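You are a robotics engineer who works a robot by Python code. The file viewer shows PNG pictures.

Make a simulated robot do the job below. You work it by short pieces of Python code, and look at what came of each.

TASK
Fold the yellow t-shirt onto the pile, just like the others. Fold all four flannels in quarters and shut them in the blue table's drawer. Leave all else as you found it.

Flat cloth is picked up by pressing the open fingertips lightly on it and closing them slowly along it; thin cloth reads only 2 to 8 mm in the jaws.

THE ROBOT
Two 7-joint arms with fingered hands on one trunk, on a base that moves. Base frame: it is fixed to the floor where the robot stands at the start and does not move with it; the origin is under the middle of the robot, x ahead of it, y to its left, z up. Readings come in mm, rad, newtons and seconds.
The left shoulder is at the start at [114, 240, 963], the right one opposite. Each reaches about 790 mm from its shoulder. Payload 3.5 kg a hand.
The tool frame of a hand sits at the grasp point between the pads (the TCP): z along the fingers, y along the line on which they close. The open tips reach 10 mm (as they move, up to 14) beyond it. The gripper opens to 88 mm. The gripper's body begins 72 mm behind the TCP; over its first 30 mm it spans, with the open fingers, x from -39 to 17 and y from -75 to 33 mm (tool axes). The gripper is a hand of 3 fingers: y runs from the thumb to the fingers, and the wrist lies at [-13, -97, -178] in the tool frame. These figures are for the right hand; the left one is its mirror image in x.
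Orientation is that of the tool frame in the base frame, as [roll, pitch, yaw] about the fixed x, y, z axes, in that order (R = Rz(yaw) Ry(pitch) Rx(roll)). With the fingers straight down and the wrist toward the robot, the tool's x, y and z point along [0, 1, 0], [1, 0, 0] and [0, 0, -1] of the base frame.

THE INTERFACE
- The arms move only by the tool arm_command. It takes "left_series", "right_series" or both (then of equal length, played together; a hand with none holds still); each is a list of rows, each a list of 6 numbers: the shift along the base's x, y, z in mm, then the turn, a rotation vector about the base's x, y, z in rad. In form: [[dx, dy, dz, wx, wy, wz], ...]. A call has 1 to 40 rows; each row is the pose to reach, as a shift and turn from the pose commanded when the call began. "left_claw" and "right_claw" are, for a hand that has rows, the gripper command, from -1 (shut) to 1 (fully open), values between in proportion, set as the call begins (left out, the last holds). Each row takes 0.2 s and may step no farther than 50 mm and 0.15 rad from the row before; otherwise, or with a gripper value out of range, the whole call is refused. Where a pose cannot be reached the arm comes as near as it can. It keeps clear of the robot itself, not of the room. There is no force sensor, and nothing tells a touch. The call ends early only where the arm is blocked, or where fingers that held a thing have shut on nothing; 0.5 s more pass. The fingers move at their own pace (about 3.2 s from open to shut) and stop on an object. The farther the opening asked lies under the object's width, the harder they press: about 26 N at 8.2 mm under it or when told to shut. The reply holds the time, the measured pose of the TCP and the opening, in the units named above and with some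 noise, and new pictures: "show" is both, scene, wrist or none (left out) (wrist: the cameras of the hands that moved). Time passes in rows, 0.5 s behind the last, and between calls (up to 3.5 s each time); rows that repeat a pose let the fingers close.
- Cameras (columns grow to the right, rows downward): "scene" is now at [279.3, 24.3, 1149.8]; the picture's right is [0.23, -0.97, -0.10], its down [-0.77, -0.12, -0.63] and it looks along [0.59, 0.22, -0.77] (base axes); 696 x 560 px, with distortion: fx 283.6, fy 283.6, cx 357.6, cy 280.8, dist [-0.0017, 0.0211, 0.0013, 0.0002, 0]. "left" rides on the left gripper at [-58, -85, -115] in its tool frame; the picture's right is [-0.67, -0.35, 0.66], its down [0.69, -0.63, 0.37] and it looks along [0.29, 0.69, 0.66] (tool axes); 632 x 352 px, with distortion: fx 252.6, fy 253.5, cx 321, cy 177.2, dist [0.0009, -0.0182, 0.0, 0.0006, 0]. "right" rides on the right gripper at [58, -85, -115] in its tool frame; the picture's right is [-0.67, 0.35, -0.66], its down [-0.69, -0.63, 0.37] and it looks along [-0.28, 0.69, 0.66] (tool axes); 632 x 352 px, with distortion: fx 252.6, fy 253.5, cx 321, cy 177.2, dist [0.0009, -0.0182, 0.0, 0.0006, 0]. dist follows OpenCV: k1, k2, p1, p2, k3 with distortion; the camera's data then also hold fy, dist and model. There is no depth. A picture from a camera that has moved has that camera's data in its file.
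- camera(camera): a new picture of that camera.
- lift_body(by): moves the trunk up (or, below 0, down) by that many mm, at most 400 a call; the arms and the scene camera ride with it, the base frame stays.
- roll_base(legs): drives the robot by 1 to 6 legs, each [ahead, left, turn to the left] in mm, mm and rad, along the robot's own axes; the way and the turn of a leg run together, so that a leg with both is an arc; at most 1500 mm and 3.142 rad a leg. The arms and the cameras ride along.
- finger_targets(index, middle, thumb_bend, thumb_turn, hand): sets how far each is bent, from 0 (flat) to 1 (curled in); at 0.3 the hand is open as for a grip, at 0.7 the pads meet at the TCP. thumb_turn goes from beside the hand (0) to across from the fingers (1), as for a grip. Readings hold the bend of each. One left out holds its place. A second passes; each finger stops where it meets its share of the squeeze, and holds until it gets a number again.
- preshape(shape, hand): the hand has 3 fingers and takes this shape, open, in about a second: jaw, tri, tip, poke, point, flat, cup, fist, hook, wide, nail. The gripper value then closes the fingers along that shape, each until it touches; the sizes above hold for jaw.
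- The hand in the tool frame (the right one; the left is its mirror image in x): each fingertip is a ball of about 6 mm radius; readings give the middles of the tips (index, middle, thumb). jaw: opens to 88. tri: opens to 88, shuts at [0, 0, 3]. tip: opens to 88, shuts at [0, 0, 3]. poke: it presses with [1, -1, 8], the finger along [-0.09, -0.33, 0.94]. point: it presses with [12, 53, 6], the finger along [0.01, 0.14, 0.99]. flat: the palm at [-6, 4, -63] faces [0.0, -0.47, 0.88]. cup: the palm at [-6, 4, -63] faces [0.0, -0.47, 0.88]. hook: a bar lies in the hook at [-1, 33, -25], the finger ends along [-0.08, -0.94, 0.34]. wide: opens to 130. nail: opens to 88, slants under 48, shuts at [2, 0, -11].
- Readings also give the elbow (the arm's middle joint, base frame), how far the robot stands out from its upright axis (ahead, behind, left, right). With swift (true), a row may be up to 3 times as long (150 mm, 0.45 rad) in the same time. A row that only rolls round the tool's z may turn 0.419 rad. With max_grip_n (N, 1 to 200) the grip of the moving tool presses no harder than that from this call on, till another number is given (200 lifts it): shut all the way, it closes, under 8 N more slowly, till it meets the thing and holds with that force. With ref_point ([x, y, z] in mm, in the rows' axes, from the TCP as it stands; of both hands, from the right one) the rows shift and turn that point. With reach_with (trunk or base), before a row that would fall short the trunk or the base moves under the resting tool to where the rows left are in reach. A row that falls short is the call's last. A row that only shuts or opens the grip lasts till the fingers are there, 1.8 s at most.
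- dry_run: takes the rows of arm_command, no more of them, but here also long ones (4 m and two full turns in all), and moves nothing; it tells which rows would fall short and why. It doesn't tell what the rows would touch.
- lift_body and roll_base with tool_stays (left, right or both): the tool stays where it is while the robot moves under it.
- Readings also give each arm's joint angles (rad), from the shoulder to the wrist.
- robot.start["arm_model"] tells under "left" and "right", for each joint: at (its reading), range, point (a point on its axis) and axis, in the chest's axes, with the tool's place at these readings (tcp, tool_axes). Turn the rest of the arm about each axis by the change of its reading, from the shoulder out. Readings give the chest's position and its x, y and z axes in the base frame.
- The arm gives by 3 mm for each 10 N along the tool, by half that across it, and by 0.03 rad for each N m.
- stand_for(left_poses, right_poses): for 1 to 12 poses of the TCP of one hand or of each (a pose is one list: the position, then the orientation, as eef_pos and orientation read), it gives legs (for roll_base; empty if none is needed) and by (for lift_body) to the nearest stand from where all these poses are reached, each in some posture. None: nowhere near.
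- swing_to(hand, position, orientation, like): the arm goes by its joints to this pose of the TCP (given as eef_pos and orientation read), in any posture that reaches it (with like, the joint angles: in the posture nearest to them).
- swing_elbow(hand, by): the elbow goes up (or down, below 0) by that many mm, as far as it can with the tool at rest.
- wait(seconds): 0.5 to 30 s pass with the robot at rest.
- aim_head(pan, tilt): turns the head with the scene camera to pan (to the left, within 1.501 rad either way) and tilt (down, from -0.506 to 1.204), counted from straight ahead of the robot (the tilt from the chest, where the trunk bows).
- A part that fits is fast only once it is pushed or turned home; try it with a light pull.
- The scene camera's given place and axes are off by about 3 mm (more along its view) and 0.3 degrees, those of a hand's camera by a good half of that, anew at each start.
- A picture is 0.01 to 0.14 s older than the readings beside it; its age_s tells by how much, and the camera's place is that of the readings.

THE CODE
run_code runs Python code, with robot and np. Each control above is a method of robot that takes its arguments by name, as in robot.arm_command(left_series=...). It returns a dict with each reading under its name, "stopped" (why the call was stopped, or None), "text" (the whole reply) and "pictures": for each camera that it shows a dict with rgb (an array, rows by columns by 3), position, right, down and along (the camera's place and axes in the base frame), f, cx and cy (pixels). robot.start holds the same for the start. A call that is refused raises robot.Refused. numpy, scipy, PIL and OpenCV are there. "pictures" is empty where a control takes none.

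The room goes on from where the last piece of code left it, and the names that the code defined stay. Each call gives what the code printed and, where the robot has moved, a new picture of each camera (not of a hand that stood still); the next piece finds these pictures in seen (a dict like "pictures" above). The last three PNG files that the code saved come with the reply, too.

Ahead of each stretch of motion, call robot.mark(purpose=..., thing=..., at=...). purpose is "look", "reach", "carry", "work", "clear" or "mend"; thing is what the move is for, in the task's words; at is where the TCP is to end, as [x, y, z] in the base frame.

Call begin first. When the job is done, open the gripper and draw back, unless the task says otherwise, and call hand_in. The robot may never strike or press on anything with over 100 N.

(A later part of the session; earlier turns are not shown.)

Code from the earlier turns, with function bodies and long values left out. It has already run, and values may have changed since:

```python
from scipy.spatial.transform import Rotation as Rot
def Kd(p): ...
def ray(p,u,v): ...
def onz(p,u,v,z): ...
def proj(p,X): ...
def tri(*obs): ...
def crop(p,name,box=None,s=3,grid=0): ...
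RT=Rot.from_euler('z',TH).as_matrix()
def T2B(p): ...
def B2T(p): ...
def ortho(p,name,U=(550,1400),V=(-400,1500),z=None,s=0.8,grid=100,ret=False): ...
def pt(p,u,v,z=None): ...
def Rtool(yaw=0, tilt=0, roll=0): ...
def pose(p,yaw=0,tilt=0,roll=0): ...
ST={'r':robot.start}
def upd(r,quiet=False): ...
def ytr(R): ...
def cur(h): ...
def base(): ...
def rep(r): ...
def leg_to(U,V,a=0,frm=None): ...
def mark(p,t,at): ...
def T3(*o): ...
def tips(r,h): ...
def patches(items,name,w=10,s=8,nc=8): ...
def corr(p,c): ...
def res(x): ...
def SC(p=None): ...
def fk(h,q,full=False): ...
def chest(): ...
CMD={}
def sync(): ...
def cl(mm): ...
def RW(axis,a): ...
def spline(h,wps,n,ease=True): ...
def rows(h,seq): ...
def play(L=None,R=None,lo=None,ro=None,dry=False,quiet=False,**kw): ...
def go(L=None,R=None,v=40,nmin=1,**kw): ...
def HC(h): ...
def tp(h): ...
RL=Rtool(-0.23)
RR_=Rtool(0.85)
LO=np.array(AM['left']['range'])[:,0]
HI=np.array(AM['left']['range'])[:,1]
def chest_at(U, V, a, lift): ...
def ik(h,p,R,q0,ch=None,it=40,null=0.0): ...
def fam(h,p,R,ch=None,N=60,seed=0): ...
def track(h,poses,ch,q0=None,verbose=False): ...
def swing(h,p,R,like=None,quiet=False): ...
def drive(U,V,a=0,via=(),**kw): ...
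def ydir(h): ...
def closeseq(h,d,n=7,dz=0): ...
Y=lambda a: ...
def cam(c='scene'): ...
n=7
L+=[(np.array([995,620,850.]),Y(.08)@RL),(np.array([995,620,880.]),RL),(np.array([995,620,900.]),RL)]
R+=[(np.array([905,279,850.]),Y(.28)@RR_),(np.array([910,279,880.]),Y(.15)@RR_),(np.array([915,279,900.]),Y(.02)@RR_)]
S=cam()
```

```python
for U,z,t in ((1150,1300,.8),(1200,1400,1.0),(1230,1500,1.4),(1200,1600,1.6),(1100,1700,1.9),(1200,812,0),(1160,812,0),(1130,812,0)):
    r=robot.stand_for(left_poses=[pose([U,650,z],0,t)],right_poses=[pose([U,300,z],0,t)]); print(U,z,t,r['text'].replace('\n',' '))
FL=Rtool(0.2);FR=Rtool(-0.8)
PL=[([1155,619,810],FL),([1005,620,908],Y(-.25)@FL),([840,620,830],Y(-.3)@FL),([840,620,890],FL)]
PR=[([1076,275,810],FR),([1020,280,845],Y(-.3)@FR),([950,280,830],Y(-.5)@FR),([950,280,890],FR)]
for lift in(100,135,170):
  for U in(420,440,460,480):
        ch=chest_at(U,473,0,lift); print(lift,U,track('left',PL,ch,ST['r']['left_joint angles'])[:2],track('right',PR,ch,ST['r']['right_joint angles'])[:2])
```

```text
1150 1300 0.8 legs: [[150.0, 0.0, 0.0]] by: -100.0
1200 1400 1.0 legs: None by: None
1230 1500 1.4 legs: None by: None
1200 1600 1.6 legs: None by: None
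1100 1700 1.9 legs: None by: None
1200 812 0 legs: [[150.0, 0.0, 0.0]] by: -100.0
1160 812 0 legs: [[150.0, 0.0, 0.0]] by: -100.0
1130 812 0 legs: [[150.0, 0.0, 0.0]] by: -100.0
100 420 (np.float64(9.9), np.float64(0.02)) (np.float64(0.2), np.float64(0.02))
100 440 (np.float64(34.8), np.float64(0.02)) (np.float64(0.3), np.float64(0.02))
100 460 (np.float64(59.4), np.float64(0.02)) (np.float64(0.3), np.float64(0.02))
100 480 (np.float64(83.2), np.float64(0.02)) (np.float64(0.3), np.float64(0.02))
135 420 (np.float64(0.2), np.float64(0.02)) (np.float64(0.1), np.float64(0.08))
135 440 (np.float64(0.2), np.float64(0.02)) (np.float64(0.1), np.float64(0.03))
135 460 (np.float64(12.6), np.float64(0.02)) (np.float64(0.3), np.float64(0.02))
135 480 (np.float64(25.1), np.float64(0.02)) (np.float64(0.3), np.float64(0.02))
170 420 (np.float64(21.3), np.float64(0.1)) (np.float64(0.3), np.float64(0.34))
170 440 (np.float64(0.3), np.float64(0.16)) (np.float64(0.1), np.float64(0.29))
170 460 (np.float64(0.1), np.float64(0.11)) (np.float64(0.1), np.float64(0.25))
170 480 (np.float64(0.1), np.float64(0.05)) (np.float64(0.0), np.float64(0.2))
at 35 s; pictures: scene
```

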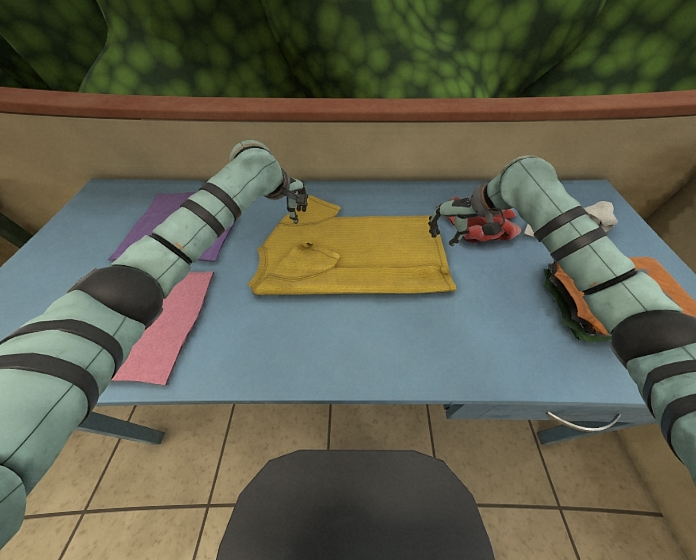

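```python
def ok(r): return 'every row is in reach' in r['text'] and 'short by' not in r['text']
def sgo(L=None,R=None,**kw):
    k2={k:v for k,v in kw.items() if k in('v','nmin')}
    if not ok(go(L,R,dry=True,**k2)): raise RuntimeError('dry run fails')
    return go(L,R,**kw)
mark('reach','yellow t-shirt',[1155,619,811])
drive(452,473,0)
sgo([([1150,619,870],FL),([1155,619,840],FL)],[([1072,277,885],Rtool(-.55)),([1076,276,840],FR)],lo=34,ro=34)
```

```text
t 36.8 STOP: None | base [453.305 475.768   0.002] chest [ 466.  474. 1162.] bow 0.13
   left [1136.9  617.2  900.6] [-0.23  0.    0.  ] op 28.1 q [ 1.14  0.5  -0.62  1.09  1.09 -1.34  0.73] el [ 788.  784. 1048.]
   right [1055.   277.3  902.5] [ 0.84 -0.01  0.02] op 30.6 q [ 0.92  0.7  -0.44  1.37  1.61 -1.5   0.07] el [ 740.   89. 1023.]
every row is in reach
t 40.2 STOP: None | base [453.21  475.799   0.002] chest [ 465.  474. 1162.] bow 0.13
   left [1155.3  619.1  839.7] [ 0.2 -0.  -0. ] op 31.7 q [ 1.18  0.34 -0.69  0.81  0.78 -1.28  1.18] el [ 793.  732. 1041.]
   right [1075.9  276.5  840.1] [-0.8 -0.   0. ] op 33.5 q [ 0.94  0.37 -0.53  1.26  0.74 -2.02  2.01] el [754. 184. 984.]
   err {'left': array([ 0.3,  0.1, -0.3]), 'right': array([-0.1,  0.5,  0.1])}
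at 40 s; pictures: scene, right, left
```

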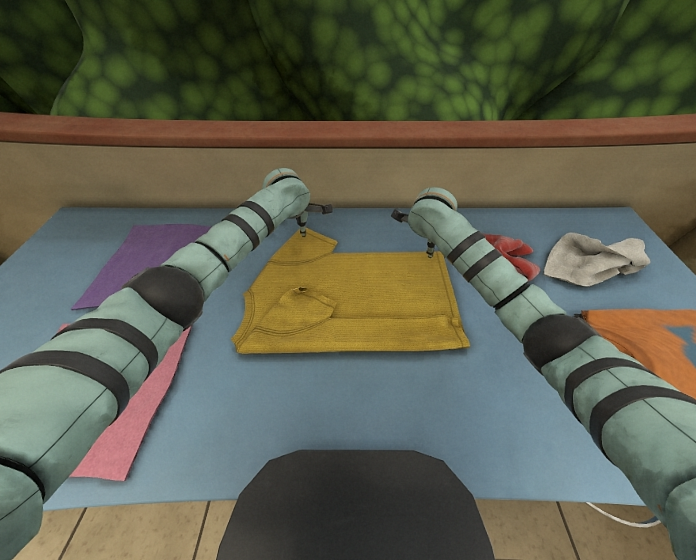

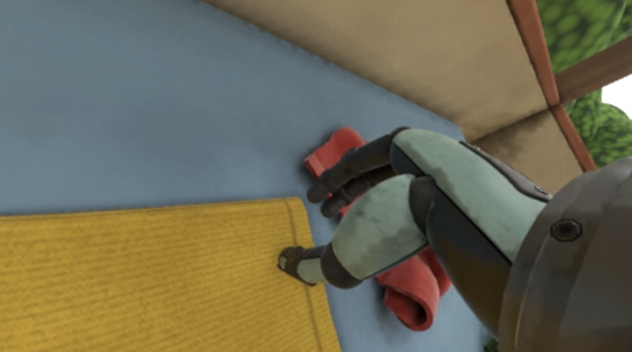

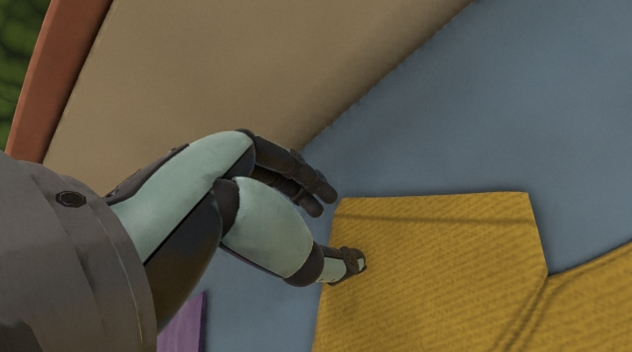

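```python
a=pt(HC('left'),341,198,807);b=pt(HC('right'),301,197,807);print(a,b)
ortho(SC(),'b.png',U=(700,1250),V=(180,850),s=1.6,grid=50,z=808)
gl=np.r_[a[:2]-34*np.array([np.cos(.2),np.sin(.2)]),809]; gr=np.r_[b[:2]-36*np.array([np.cos(-.8),np.sin(-.8)]),809]; print(gl,gr)
sgo([(gl,FL)],[(gr,FR)],v=11)
mark('work','yellow t-shirt',[880,620,832])
play(closeseq('left',-13,8),closeseq('right',-13,8),lo=0,ro=0,max_grip_n=5)
print(tp('left'),tp('right'))
```

```text
[1192.106  626.256  807.   ] [1102.505  249.318  807.   ]
[1158.784  619.501  809.   ] [1077.424  275.143  809.   ]
every row is in reach
t 41.3 STOP: None | base [453.21  475.799   0.002] chest [ 463.  474. 1163.] bow 0.13
   left [1158.2  619.7  811.7] [0.2 0.  0. ] op 32.4 q [ 1.2   0.28 -0.71  0.64  0.73 -1.13  1.12] el [ 793.  714. 1041.]
   right [1076.8  275.1  811.8] [-0.8  0.   0. ] op 34.2 q [ 0.93  0.36 -0.58  1.18  0.69 -1.9   1.98] el [752. 187. 981.]
   err {'left': array([-0.6,  0.2,  2.7]), 'right': array([-0.6, -0. ,  2.8])}
t 43.4 STOP: None | base [453.21  475.799   0.002] chest [ 463.  474. 1163.] bow 0.13
   left [1145.9  616.5  812.3] [0.2 0.  0. ] op 0.0 q [ 1.14  0.31 -0.7   0.79  0.72 -1.22  1.18] el [ 787.  729. 1028.]
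   right [1068.4  284.4  812.9] [-0.8  0.   0. ] op 0.0 q [ 0.91  0.34 -0.57  1.22  0.69 -1.95  2.01] el [748. 190. 975.]
   err {'left': array([-0.2, -0.4,  3.3]), 'right': array([ 0. , -0.1,  3.9])}
[[1149.1  610.7  809.3]
 [1146.   627.3  808.9]
 [1137.7  615.1  807.8]] [[1071.5  288.2  810.7]
 [1062.9  276.4  809.2]
 [1063.9  289.6  808.5]]
at 43 s; pictures: scene, right, left, b.png
```

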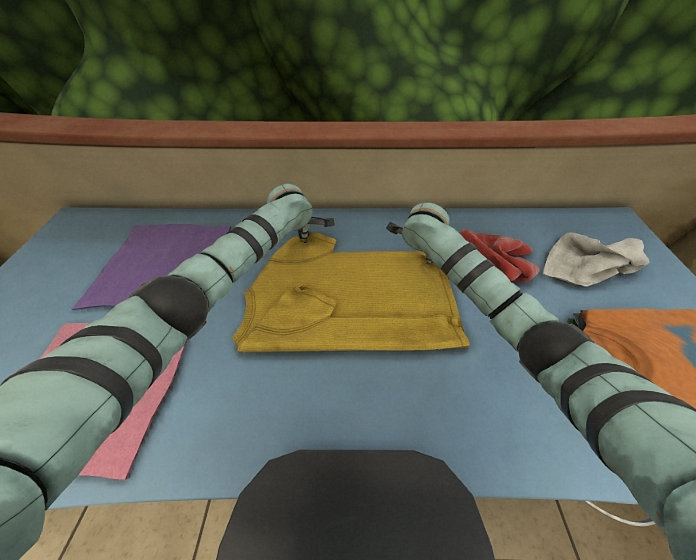

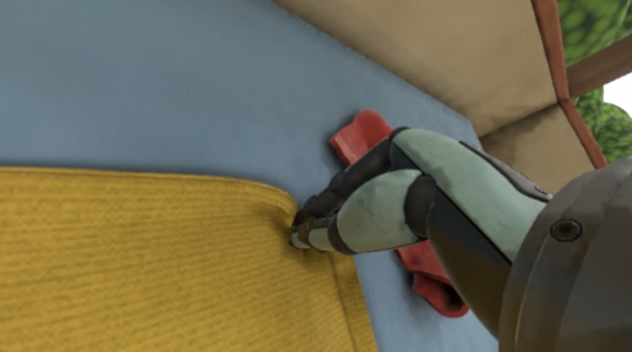

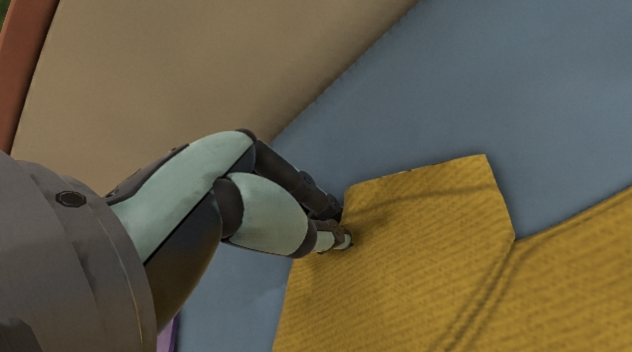

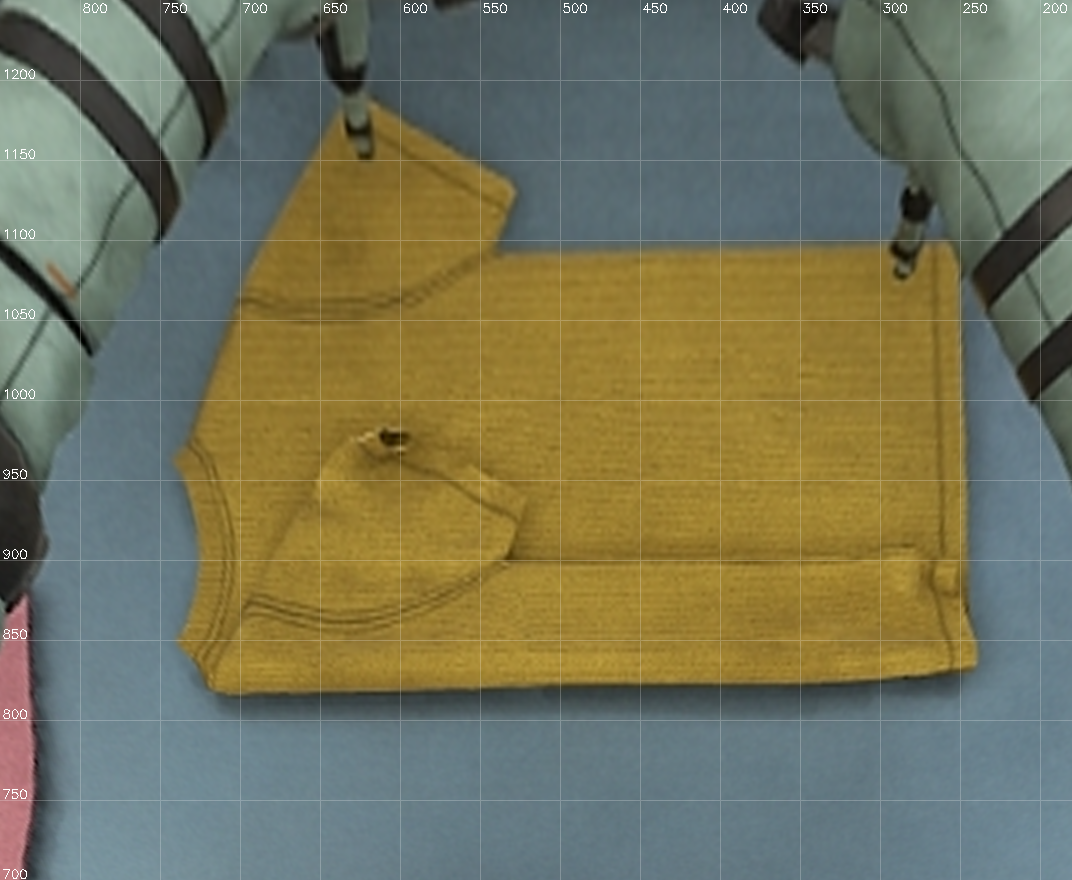

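```python
Lw=[([1122,617,848],Y(-.05)@FL),([1072,618,892],Y(-.15)@FL),([1005,618,908],Y(-.25)@FL),([940,618,886],Y(-.3)@FL),([895,617,845],Y(-.35)@FL)]
Rw=[([1060,284,826],Y(-.08)@FR),([1045,284,840],Y(-.2)@FR),([1027,284,846],Y(-.33)@FR),([1013,284,844],Y(-.45)@FR),([1003,284,838],Y(-.55)@FR)]
sgo(Lw,Rw,v=24)
S=cam(); ortho(S,'a.png',U=(700,1250),V=(180,850),s=1.6,grid=50,z=810)
```

```text
every row is in reach
t 47.2 STOP: None | base [453.21  475.799   0.002] chest [ 463.  475. 1163.] bow 0.13
   left [894.8 617.4 845.6] [ 0.21  0.34 -0.07] op 0.0 q [ 0.43  0.63 -0.84  2.23  0.31 -1.86  1.87] el [619. 864. 921.]
   right [1002.2  285.1  838.6] [-0.88  0.37  0.41] op 0.0 q [ 0.58  0.52 -0.76  1.82  0.22 -1.9   2.42] el [664. 121. 926.]
   err {'left': array([-0.2,  0.4,  0.6]), 'right': array([-0.8,  1.1,  0.6])}
at 47 s; pictures: scene, right, left, a.png
```

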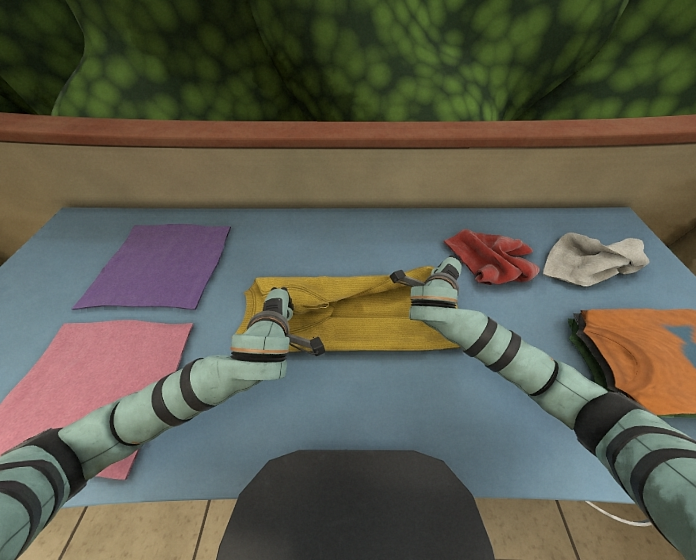

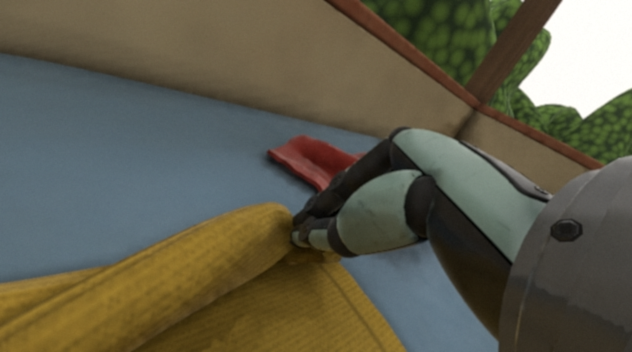

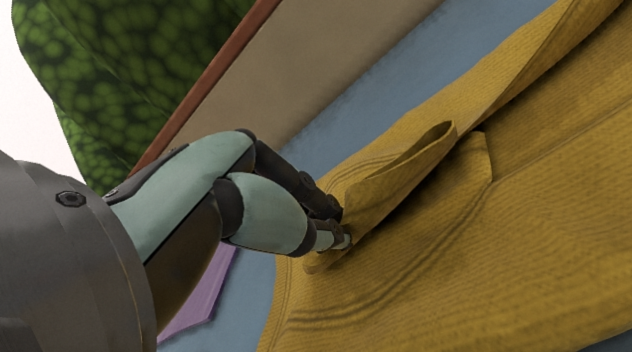

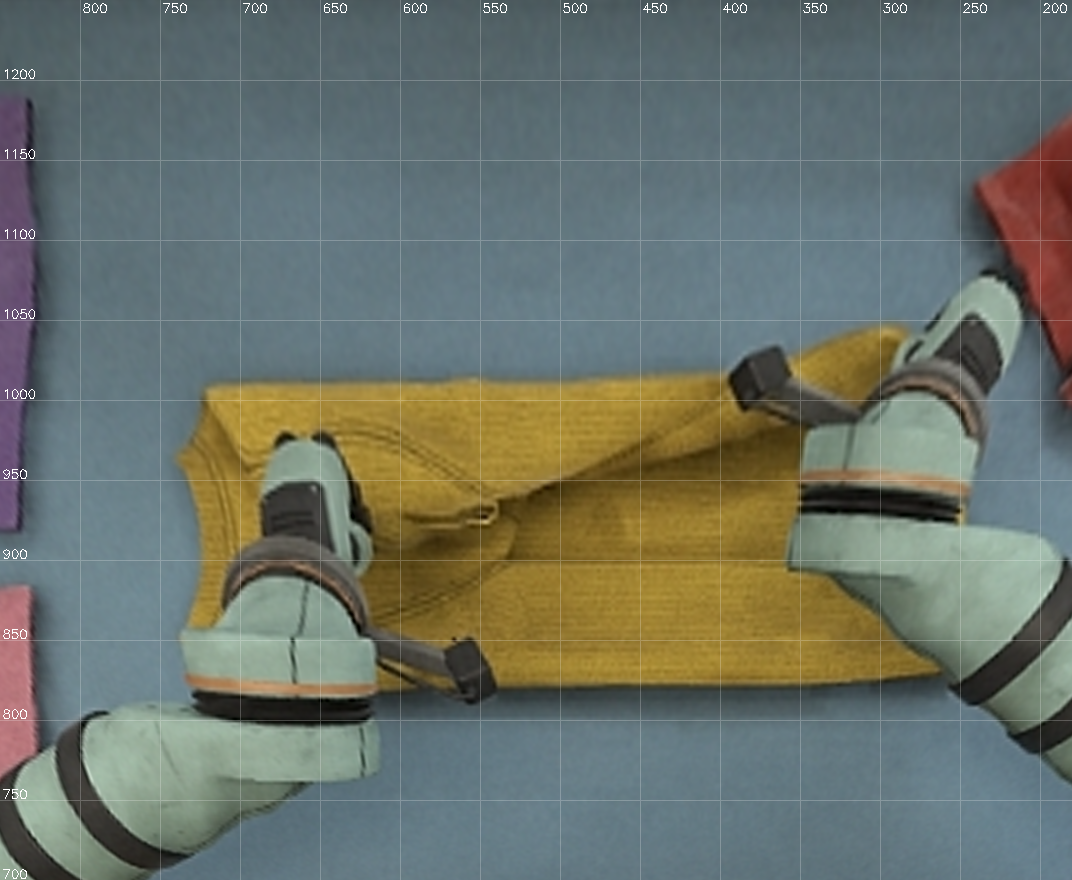

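```python
print(pt(HC('right'),340,260,808))
go([([882,617,833],Y(-.35)@FL)],[([990,284,833],Y(-.6)@FR)],v=10,quiet=True)
mark('clear','yellow t-shirt',[840,640,890])
n=8
L=[CMD['left']]+spline('left',[([842,617,831],Y(-.2)@FL)],n-1,False);R=[CMD['right']]+spline('right',[([940,281,830],Y(-.4)@FR)],n-1,False)
L+=[(np.array([836,619,848.]),Y(-.12)@FL),(np.array([838,632,870.]),Y(-.04)@FL),(np.array([845,665,885.]),FL),(np.array([850,700,890.]),Rtool(.1))]
R+=[(np.array([930,280,848.]),Y(-.28)@FR),(np.array([925,270,872.]),Y(-.15)@FR),(np.array([925,250,890.]),Y(-.03)@FR),(np.array([925,225,900.]),Rtool(-.68))]
if ok(play(L,R,dry=True)): play(L,R,lo=30,ro=30,max_grip_n=10)
S=cam(); ortho(S,'a.png',U=(700,1250),V=(180,850),s=1.6,grid=50,z=810)
```

```text
[990.075 246.131 808.   ]
every row is in reach
t 52.2 STOP: None | base [453.115 475.83    0.002] chest [ 463.  475. 1163.] bow 0.13
   left [851.  700.2 889.7] [ 0.1  0.  -0. ] op 29.9 q [ 0.28  0.62 -0.27  2.42  1.08 -2.22  1.55] el [582. 878. 916.]
   right [924.6 225.6 900.8] [-0.68  0.   -0.  ] op 29.5 q [ 0.49  0.27 -0.16  2.11  0.92 -2.68  1.95] el [643. 173. 896.]
   err {'left': array([ 1. ,  0.2, -0.3]), 'right': array([-0.4,  0.6,  0.8])}
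at 52 s; pictures: scene, right, left, a.png
```

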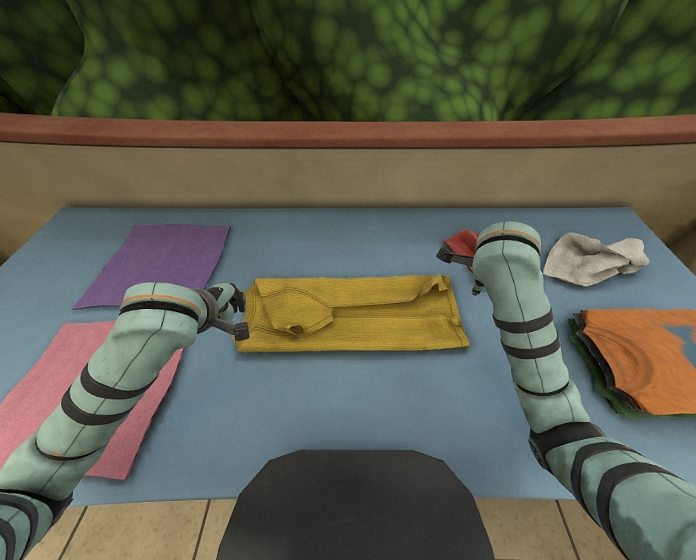

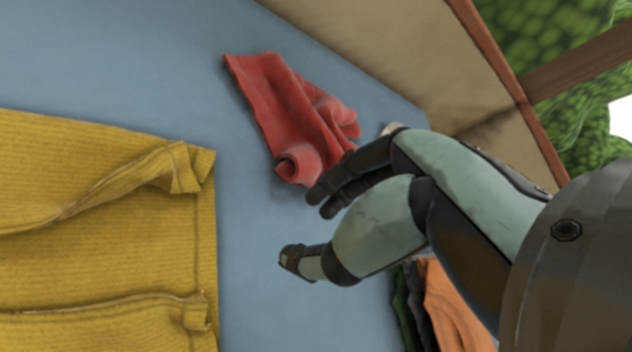

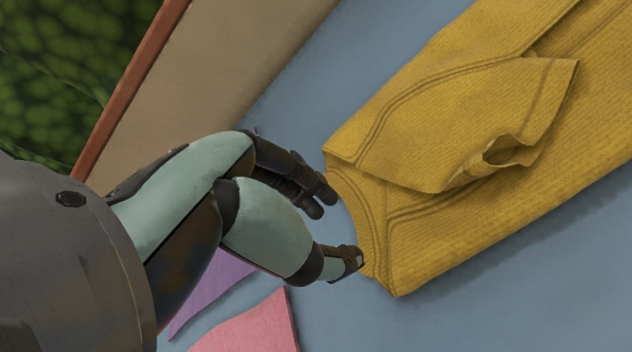

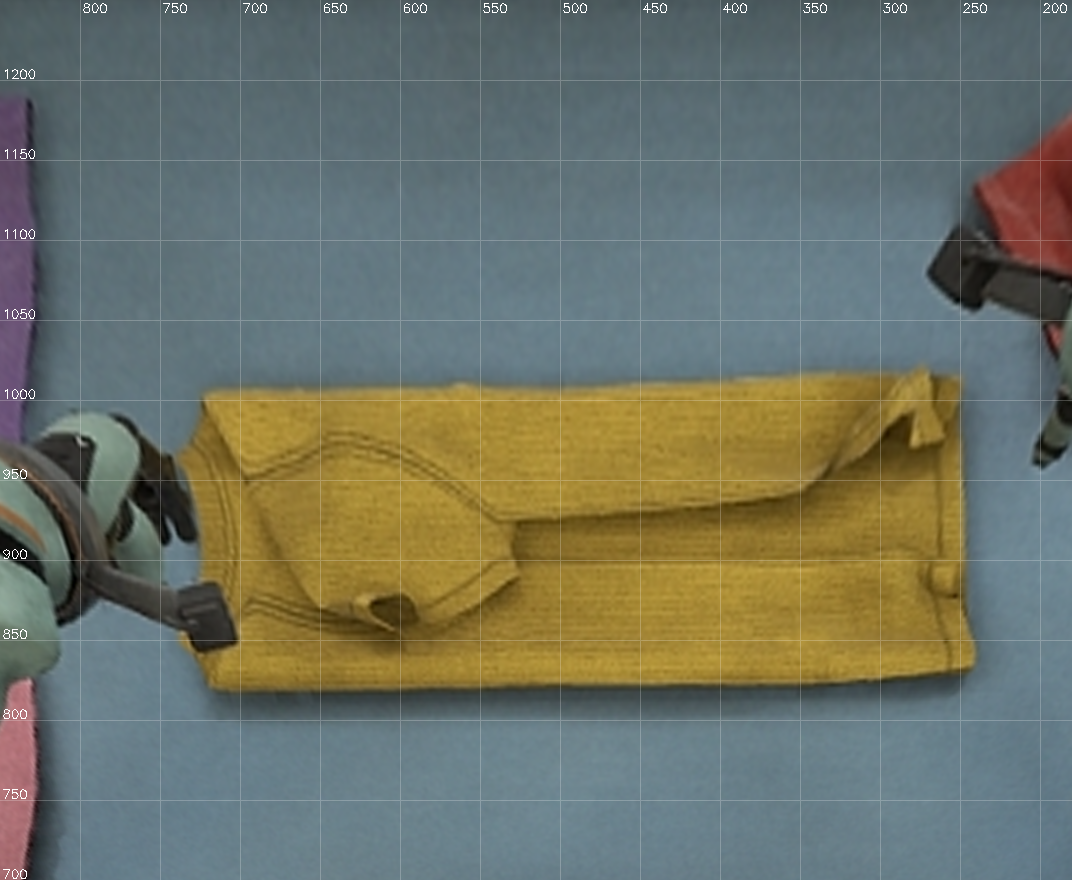

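```python
crop(seen['right'],'a.png',(40,110,260,352),s=5,grid=20)
crop(seen['scene'],'b.png',(390,260,490,360),s=10,grid=10)
crop(seen['left'],'c.png',(310,0,632,310),s=3,grid=20)
```

```text
at 52 s; pictures: a.png, b.png, c.png
```

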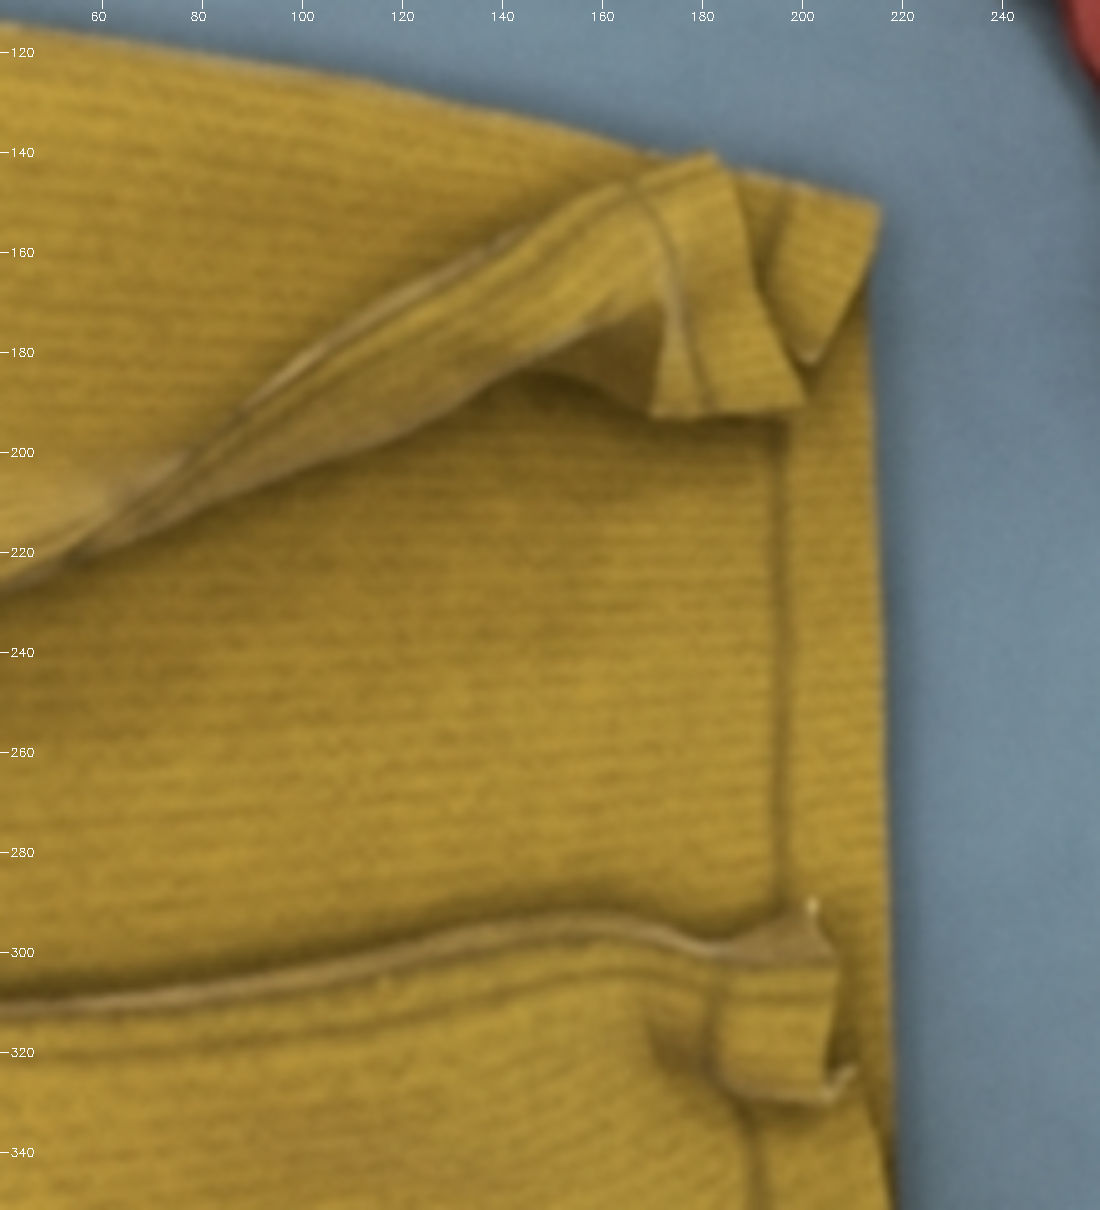

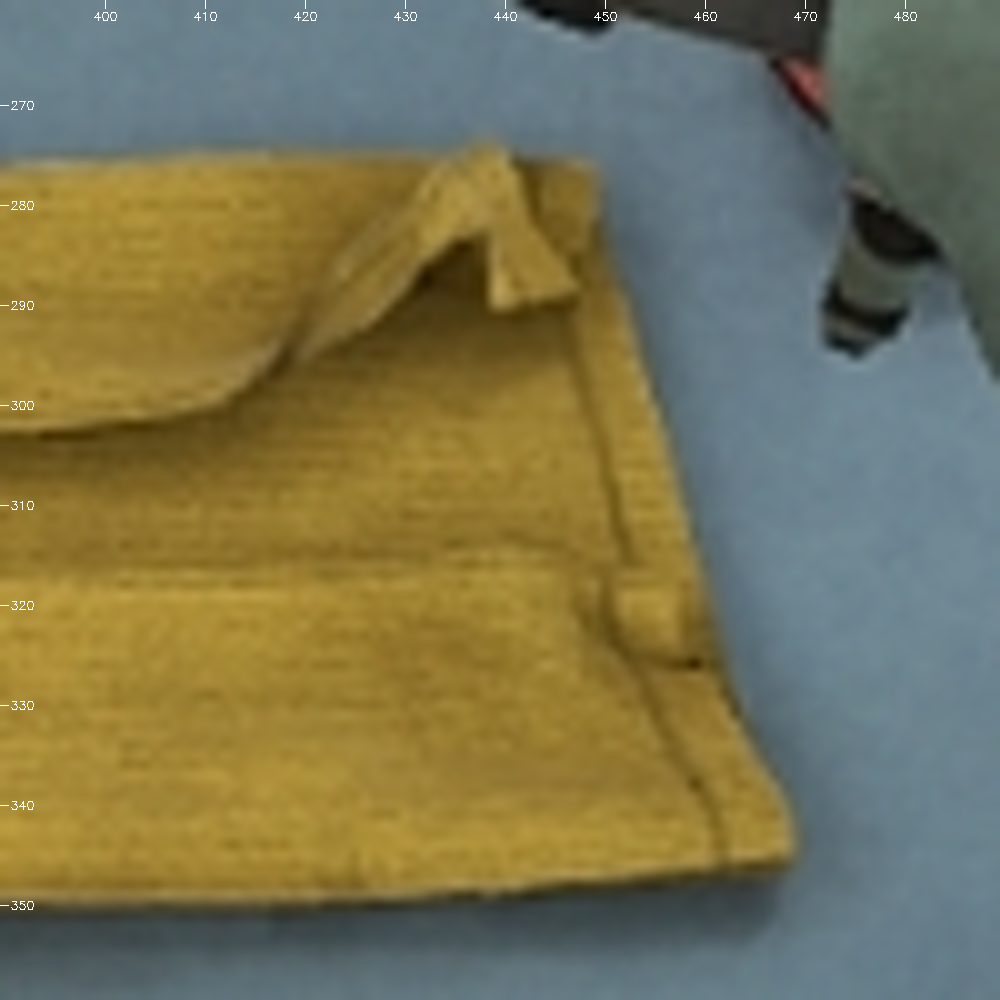

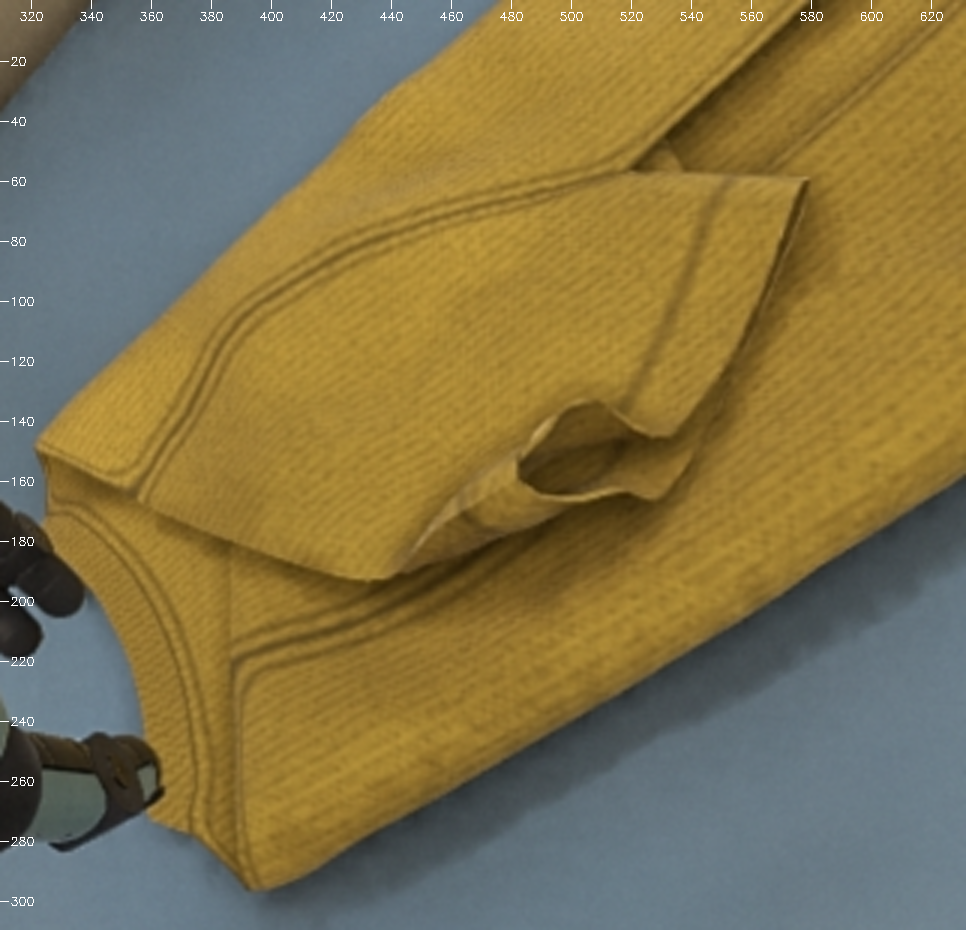

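```python
S=SC();Rc=HC('right')
print(T3((S,439,273.5),(Rc,183,140)),T3((S,447.3,288.5),(Rc,201,190)),T3((S,438.7,290.3),(Rc,170,192.5)),T3((S,449,276),(Rc,216,151)),T3((S,432.5,276.5),(Rc,160,147)),T3((S,438,283),(Rc,172,171)))
print(T3((S,457,318),(Rc,207,303)), T3((S,333,320),(HC('left'),579,60)))
X=lambda a: RW([1,0,0],a)
HL=Rtool(1.05);HR=Rtool(2.09)
PL=[([850,500,890],Rtool(.6)),([855,272,810],HL),([850,490,1000],X(-.4)@HL),([845,690,840],X(-.7)@HL)]
PR=[([950,260,880],Rtool(0)),([950,260,880],Rtool(1)),([992,274,810],HR),([987,490,1000],X(-.4)@HR),([982,690,840],X(-.7)@HR)]
for lift in(170,230):
 for U in(400,425,453):
  for V in(400,476,550):
        ch=chest_at(U,V,0,lift); print(lift,U,V,track('left',PL,ch,ST['r']['left_joint angles'])[:2],track('right',PR,ch,ST['r']['right_joint angles'])[:2])
track('left',PL,chest(),ST['r']['left_joint angles'],True);_=track('right',PR,chest(),ST['r']['right_joint angles'],True)
```

```text
(array([1005.3,  279.1,  830.2]), [0.5, 0.5]) (array([971.8, 261.4, 816.4]), [1.1, 1.1]) (array([968.7, 281.8, 813.1]), [0.6, 0.6]) (array([1011.1,  249. ,  813.6]), [1.3, 1.3]) (array([999.3, 293.5, 825.1]), [1.6, 1.6]) (array([980.7, 284.2, 825.6]), [0.8, 0.8])
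(array([889.5, 258.1, 823.8]), [0.8, 0.8]) (array([884.5, 525.5, 818.9]), [1.4, 1.4])
170 400 400 (np.float64(30.4), np.float64(0.02)) (np.float64(1618.9), np.float64(0.02))
170 400 476 (np.float64(673.9), np.float64(0.02)) (np.float64(1239.3), np.float64(0.02))
170 400 550 (np.float64(361.6), np.float64(0.02)) (np.float64(1290.8), np.float64(0.02))
170 425 400 (np.float64(178.8), np.float64(0.02)) (np.float64(1456.8), np.float64(0.02))
170 425 476 (np.float64(204.8), np.float64(0.02)) (np.float64(1236.3), np.float64(0.02))
170 425 550 (np.float64(336.6), np.float64(0.02)) (np.float64(1430.6), np.float64(0.02))
170 453 400 (np.float64(196.7), np.float64(0.02)) (np.float64(1584.5), np.float64(0.02))
170 453 476 (np.float64(196.6), np.float64(0.02)) (np.float64(1446.1), np.float64(0.02))
170 453 550 (np.float64(1217.0), np.float64(0.02)) (np.float64(874.9), np.float64(0.02))
230 400 400 (np.float64(135.1), np.float64(0.02)) (np.float64(1593.0), np.float64(0.02))
230 400 476 (np.float64(285.5), np.float64(0.02)) (np.float64(1279.6), np.float64(0.02))
230 400 550 (np.float64(251.1), np.float64(0.02)) (np.float64(769.7), np.float64(0.02))
230 425 400 (np.float64(92.6), np.float64(0.02)) (np.float64(718.4), np.float64(0.02))
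230 425 476 (np.float64(263.2), np.float64(0.02)) (np.float64(1525.8), np.float64(0.02))
230 425 550 (np.float64(372.0), np.float64(0.02)) (np.float64(1461.8), np.float64(0.02))
230 453 400 (np.float64(80.5), np.float64(0.02)) (np.float64(1528.4), np.float64(0.02))
230 453 476 (np.float64(251.2), np.float64(0.02)) (np.float64(1361.7), np.float64(0.02))
230 453 550 (np.float64(356.3), np.float64(0.02)) (np.float64(1596.5), np.float64(0.02))
   left [850 500 890] 0.3 [ 0.43 -0.25 -0.61  1.96  0.52 -2.84  2.2 ] [601. 612. 890.]
   left [855 272 810] 193.9 [ 1.35 -0.38 -0.75  0.36  0.93 -2.32  2.98] [ 728.  522. 1057.]
   left [ 850  490 1000] 0.3 [ 2.6   0.46 -2.25  2.06  2.19 -0.87  2.98] [ 713.  655. 1414.]
   left [845 690 840] 0.3 [ 1.6   1.32 -2.08  2.25  1.04 -0.83  2.98] [ 706.  944. 1218.]
   right [950 260 880] 0.0 [ 0.54  0.68 -0.39  2.03  1.03 -1.87  1.31] [654.  69. 952.]
   right [950 260 880] 0.0 [ 0.64  0.91 -0.45  1.78  1.69 -1.4   0.02] [ 667.   24. 1010.]
   right [992 274 810] 0.0 [ 1.06  0.55 -0.66  0.79  2.24 -2.02 -1.16] [ 772.  144. 1031.]
   right [ 987  490 1000] 0.0 [ 1.69  0.14 -0.97  0.55  2.43 -2.25 -0.45] [ 812.  323. 1170.]
   right [982 690 840] 1445.0 [ 2.95  2.55  1.3   0.05  1.32 -1.74 -2.98] [ 453.  -24. 1067.]
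at 52 s; pictures: none, as the robot has not moved
```

```python
mark('mend','yellow t-shirt',[925,258,822])
Rs=Rtool(.25)
sgo(None,[([1010,262,880],Rtool(-.1)),([1046,285,848],Rs),([1042,286,827],Rs)],ro=10,quiet=True)
sgo(None,[([1000,279,827],Rs),([968,270,824],Rs),([935,261,820],Rs),([915,256,823],Rs),([915,245,860],Rtool(.45)),([945,235,890],Rtool(.9))],v=22)
S=cam(); ortho(S,'a.png',U=(700,1250),V=(180,850),s=1.6,grid=50,z=810)
```

```text
every row is in reach
every row is in reach
t 58.4 STOP: None | base [453.21  475.799   0.002] chest [ 463.  474. 1162.] bow 0.13
   left [850.1 700.  890.2] [ 0.1  0.  -0. ] op 29.9 q [ 0.28  0.62 -0.27  2.43  1.08 -2.23  1.56] el [582. 878. 915.]
   right [944.6 235.  890.3] [ 0.9 -0.   0. ] op 10.1 q [ 0.57  0.95 -0.34  1.85  1.67 -1.45  0.12] el [ 649.   13. 1009.]
   err {'right': array([-0.4,  0. ,  0.3])}
at 58 s; pictures: scene, right, a.png
```

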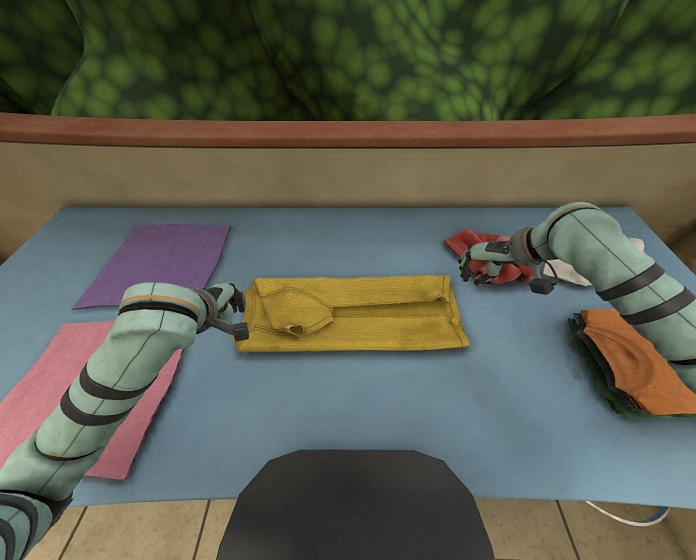

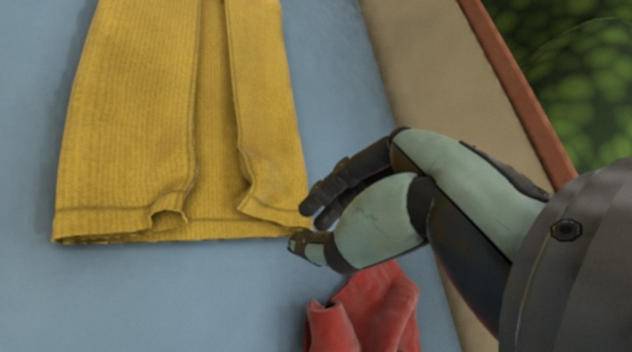

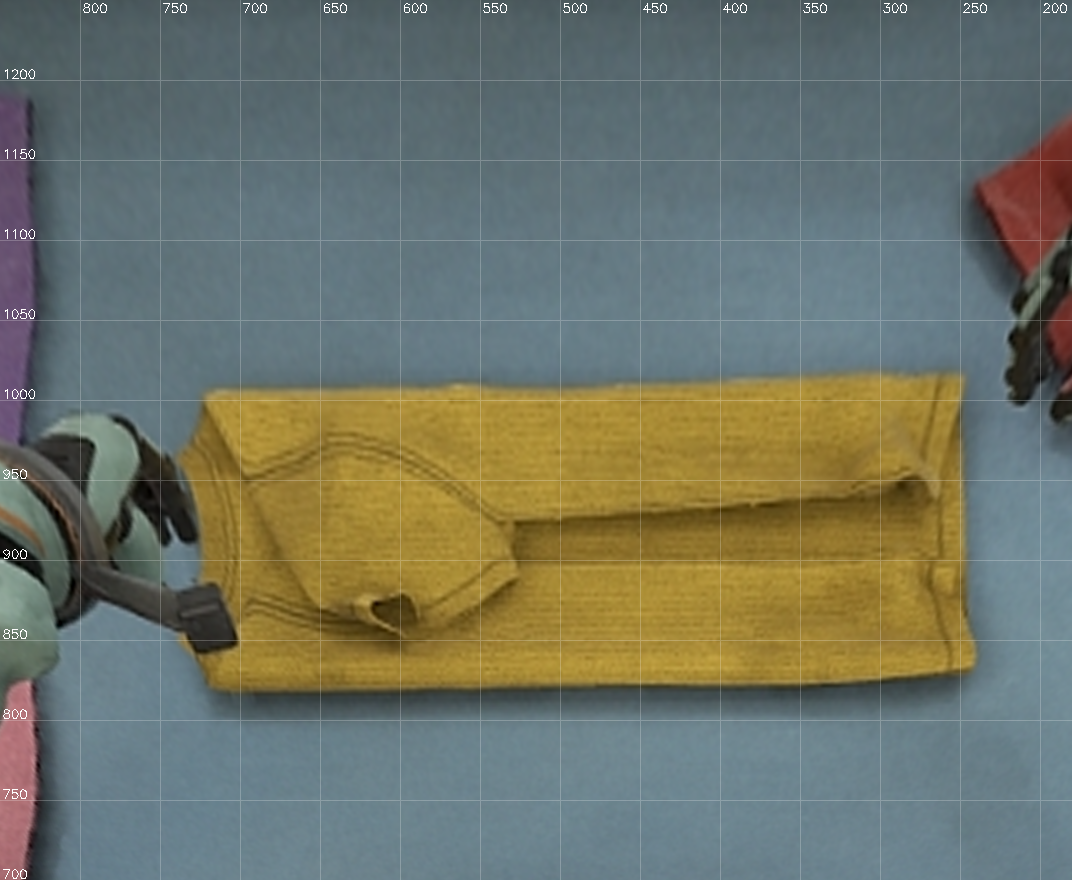

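```python
def dense(poses,step=60):
    o=[(np.array(poses[0][0],float),poses[0][1])]
    for p,R in poses[1:]:
        p0,R0=o[-1]; rv=Rot.from_matrix(R@R0.T).as_rotvec(); n=int(np.ceil(max(np.linalg.norm(np.array(p)-p0),np.linalg.norm(rv)*300)/step)) or 1
        o+=[(p0+(np.array(p)-p0)*k/n,Rot.from_rotvec(rv*k/n).as_matrix()@R0) for k in range(1,n+1)]
    return o
def track(h,poses,ch,q0=None,verbose=False):
    q=np.array(ST['r'][h+'_joint angles'] if q0 is None else q0); c,C=ch
    P,Q=fk(h,q); prev=(c+C@P,RT@C@Q); worst=0;mm=9
    for w in poses:
        for p,R in dense([prev,w])[1:]:
            q,e,el=ik(h,p,R,q,ch,it=14,null=.12); worst=max(worst,e); mm=min(mm,np.min(np.minimum(q-LO,HI-q)))
        prev=w
        if verbose: print('  ',h,np.round(p),round(e,1),q.round(2),el.round(0))
    return '%5.1f/%.2f'%(worst,mm)
HL=Rtool(-1.4);HR=Rtool(1.4)
PL=[([850,500,890],Rtool(-.7)),([856,266,810],HL),([850,490,990],X(-.35)@HL),([845,680,845],X(-.6)@HL),([845,730,835],X(-.5)@HL)]
PR=[([992,268,810],HR),([987,490,990],X(-.2)@HR),([982,680,845],X(-.25)@HR),([982,730,835],X(0.1)@HR)]
for lift in(130,170):
 for U in(453,475):
  for V in(476,520,560,600):
        ch=chest_at(U,V,0,lift); print(lift,U,V,track('left',PL,ch),track('right',PR,ch))
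```

```text
130 453 476   0.1/0.07   2.0/0.09
130 453 520   0.1/0.08   0.0/0.36
130 453 560   0.1/0.08   0.0/0.49
130 453 600  34.3/0.02   0.0/0.60
130 475 476   0.1/0.05   0.1/0.24
130 475 520   0.1/0.06   0.0/0.41
130 475 560   0.1/0.07   0.0/0.53
130 475 600   5.3/0.02   0.0/0.63
170 453 476   0.1/0.10  41.9/0.21
170 453 520   0.1/0.10   0.4/0.13
170 453 560   0.2/0.06   0.0/0.36
170 453 600 140.7/0.02   0.0/0.48
170 475 476   0.1/0.09  12.0/0.02
170 475 520   0.1/0.09   0.1/0.28
170 475 560   0.1/0.09   0.0/0.42
170 475 600  99.8/0.02   0.0/0.53
at 58 s; pictures: none, as the robot has not moved
```

```python
mark('reach','yellow t-shirt',[855,263,811])
drive(455,540,0)
sgo([([895,670,870],Rtool(0.1)),([912,626,845],Rtool(0.1)),([900,622,832],Rtool(0.1))],[([970,250,885],Rtool(1.2))],lo=8,ro=28,quiet=True)
sgo([([860,616,830],Rtool(.05)),([832,610,828],Rtool(0)),([825,595,850],Rtool(-.1))],None,v=22,quiet=True)
sgo([([835,500,875],Rtool(-.6)),([852,300,868],Rtool(-1.3)),([855,263,842],HL)],[([990,271,842],HR)],lo=28)
```

```text
t 59.9 STOP: None | base [457.526 539.075   0.   ] chest [ 466.  542. 1162.] bow 0.13
   left [852.9 766.  889.5] [ 0.1  0.  -0. ] op 29.9 q [ 0.28  0.62 -0.27  2.43  1.08 -2.23  1.56] el [585. 942. 915.]
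   right [946.5 301.1 890.9] [ 0.9  -0.01  0.  ] op 10.1 q [ 0.57  0.95 -0.34  1.85  1.67 -1.45  0.12] el [ 651.   76. 1008.]
every row is in reach
every row is in reach
every row is in reach
t 67.1 STOP: None | base [457.464 538.885   0.   ] chest [ 466.  536. 1163.] bow 0.13
   left [854.4 261.1 842.3] [-1.4  -0.    0.01] op 27.7 q [ 1.36 -0.17 -1.2   0.98  1.38 -1.02  0.22] el [ 764.  634. 1053.]
   right [990.6 269.  841.4] [1.4  0.01 0.01] op 27.4 q [ 0.75  0.79 -0.38  1.29  2.02 -1.69 -0.63] el [ 702.  120. 1006.]
   err {'left': array([-0.6, -1.9,  0.3]), 'right': array([ 0.6, -2. , -0.6])}
at 67 s; pictures: scene, right, left
```

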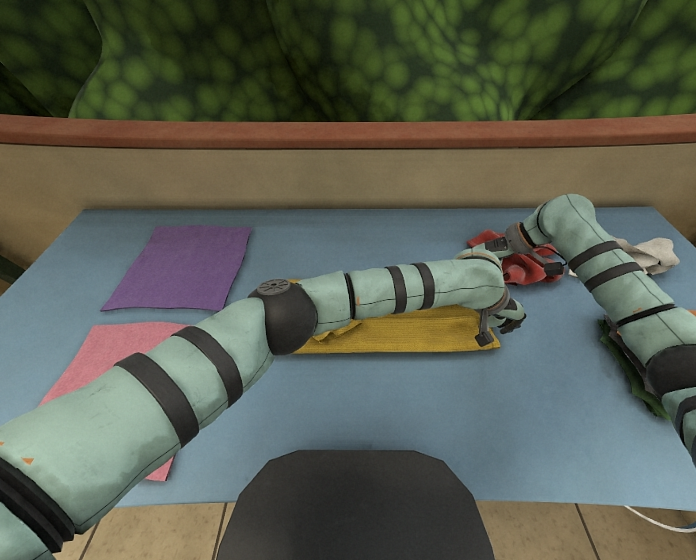

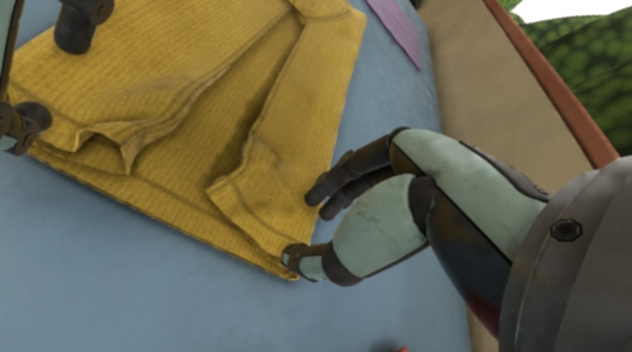

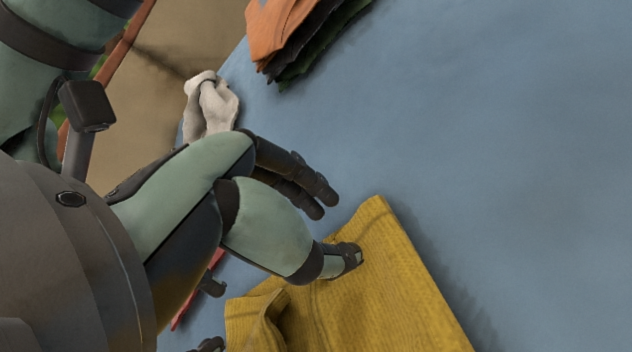

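```python
print(pt(HC('left'),377,195,810),pt(HC('left'),330,235,810),pt(HC('right'),296,280,807),pt(HC('right'),230,256,806),pt(HC('right'),260,248,813))
sgo([([855,264,809],HL)],[([989,274,809],HR)],v=11)
mark('work','yellow t-shirt',[845,686,838])
play(closeseq('left',-11,7),closeseq('right',11,7),lo=0,ro=0,max_grip_n=6)
print(tp('left'),tp('right'))
```

```text
[832.009 239.964 810.   ] [879.338 245.963 810.   ] [1014.638  250.129  807.   ] [966.655 244.853 806.   ] [979.34  254.819 813.   ]
every row is in reach
t 68.3 STOP: None | base [457.559 538.854   0.   ] chest [ 464.  538. 1163.] bow 0.13
   left [854.1 262.7 812.3] [-1.4  -0.    0.01] op 28.4 q [ 1.39 -0.19 -1.35  0.88  1.46 -0.86  0.16] el [ 762.  627. 1056.]
   right [989.2 272.5 812.8] [ 1.4   0.01 -0.  ] op 28.4 q [ 0.73  0.74 -0.38  1.23  1.97 -1.65 -0.71] el [701. 129. 993.]
   err {'left': array([-0.9, -1.3,  3.3]), 'right': array([ 0.2, -1.5,  3.8])}
t 70.2 STOP: None | base [457.464 538.885   0.   ] chest [ 465.  538. 1161.] bow 0.13
   left [852.1 272.3 812.9] [-1.4  0.   0. ] op 0.0 q [ 1.47 -0.12 -1.48  0.97  1.53 -0.77  0.23] el [ 776.  637. 1073.]
   right [990.5 284.6 813.1] [1.4 0.  0. ] op 4.0 q [ 0.74  0.73 -0.4   1.24  1.95 -1.64 -0.69] el [704. 133. 991.]
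   err {'left': array([-1. , -2.5,  3.9]), 'right': array([-0.4, -0.2,  4.1])}
[[847.1 271.2 809.3]
 [862.1 269.2 810.1]
 [850.9 283.7 810. ]] [[ 986.1  288.4  810.2]
 [1000.1  284.8  809.9]
 [ 987.9  268.3  809.7]]
at 70 s; pictures: scene, right, left
```

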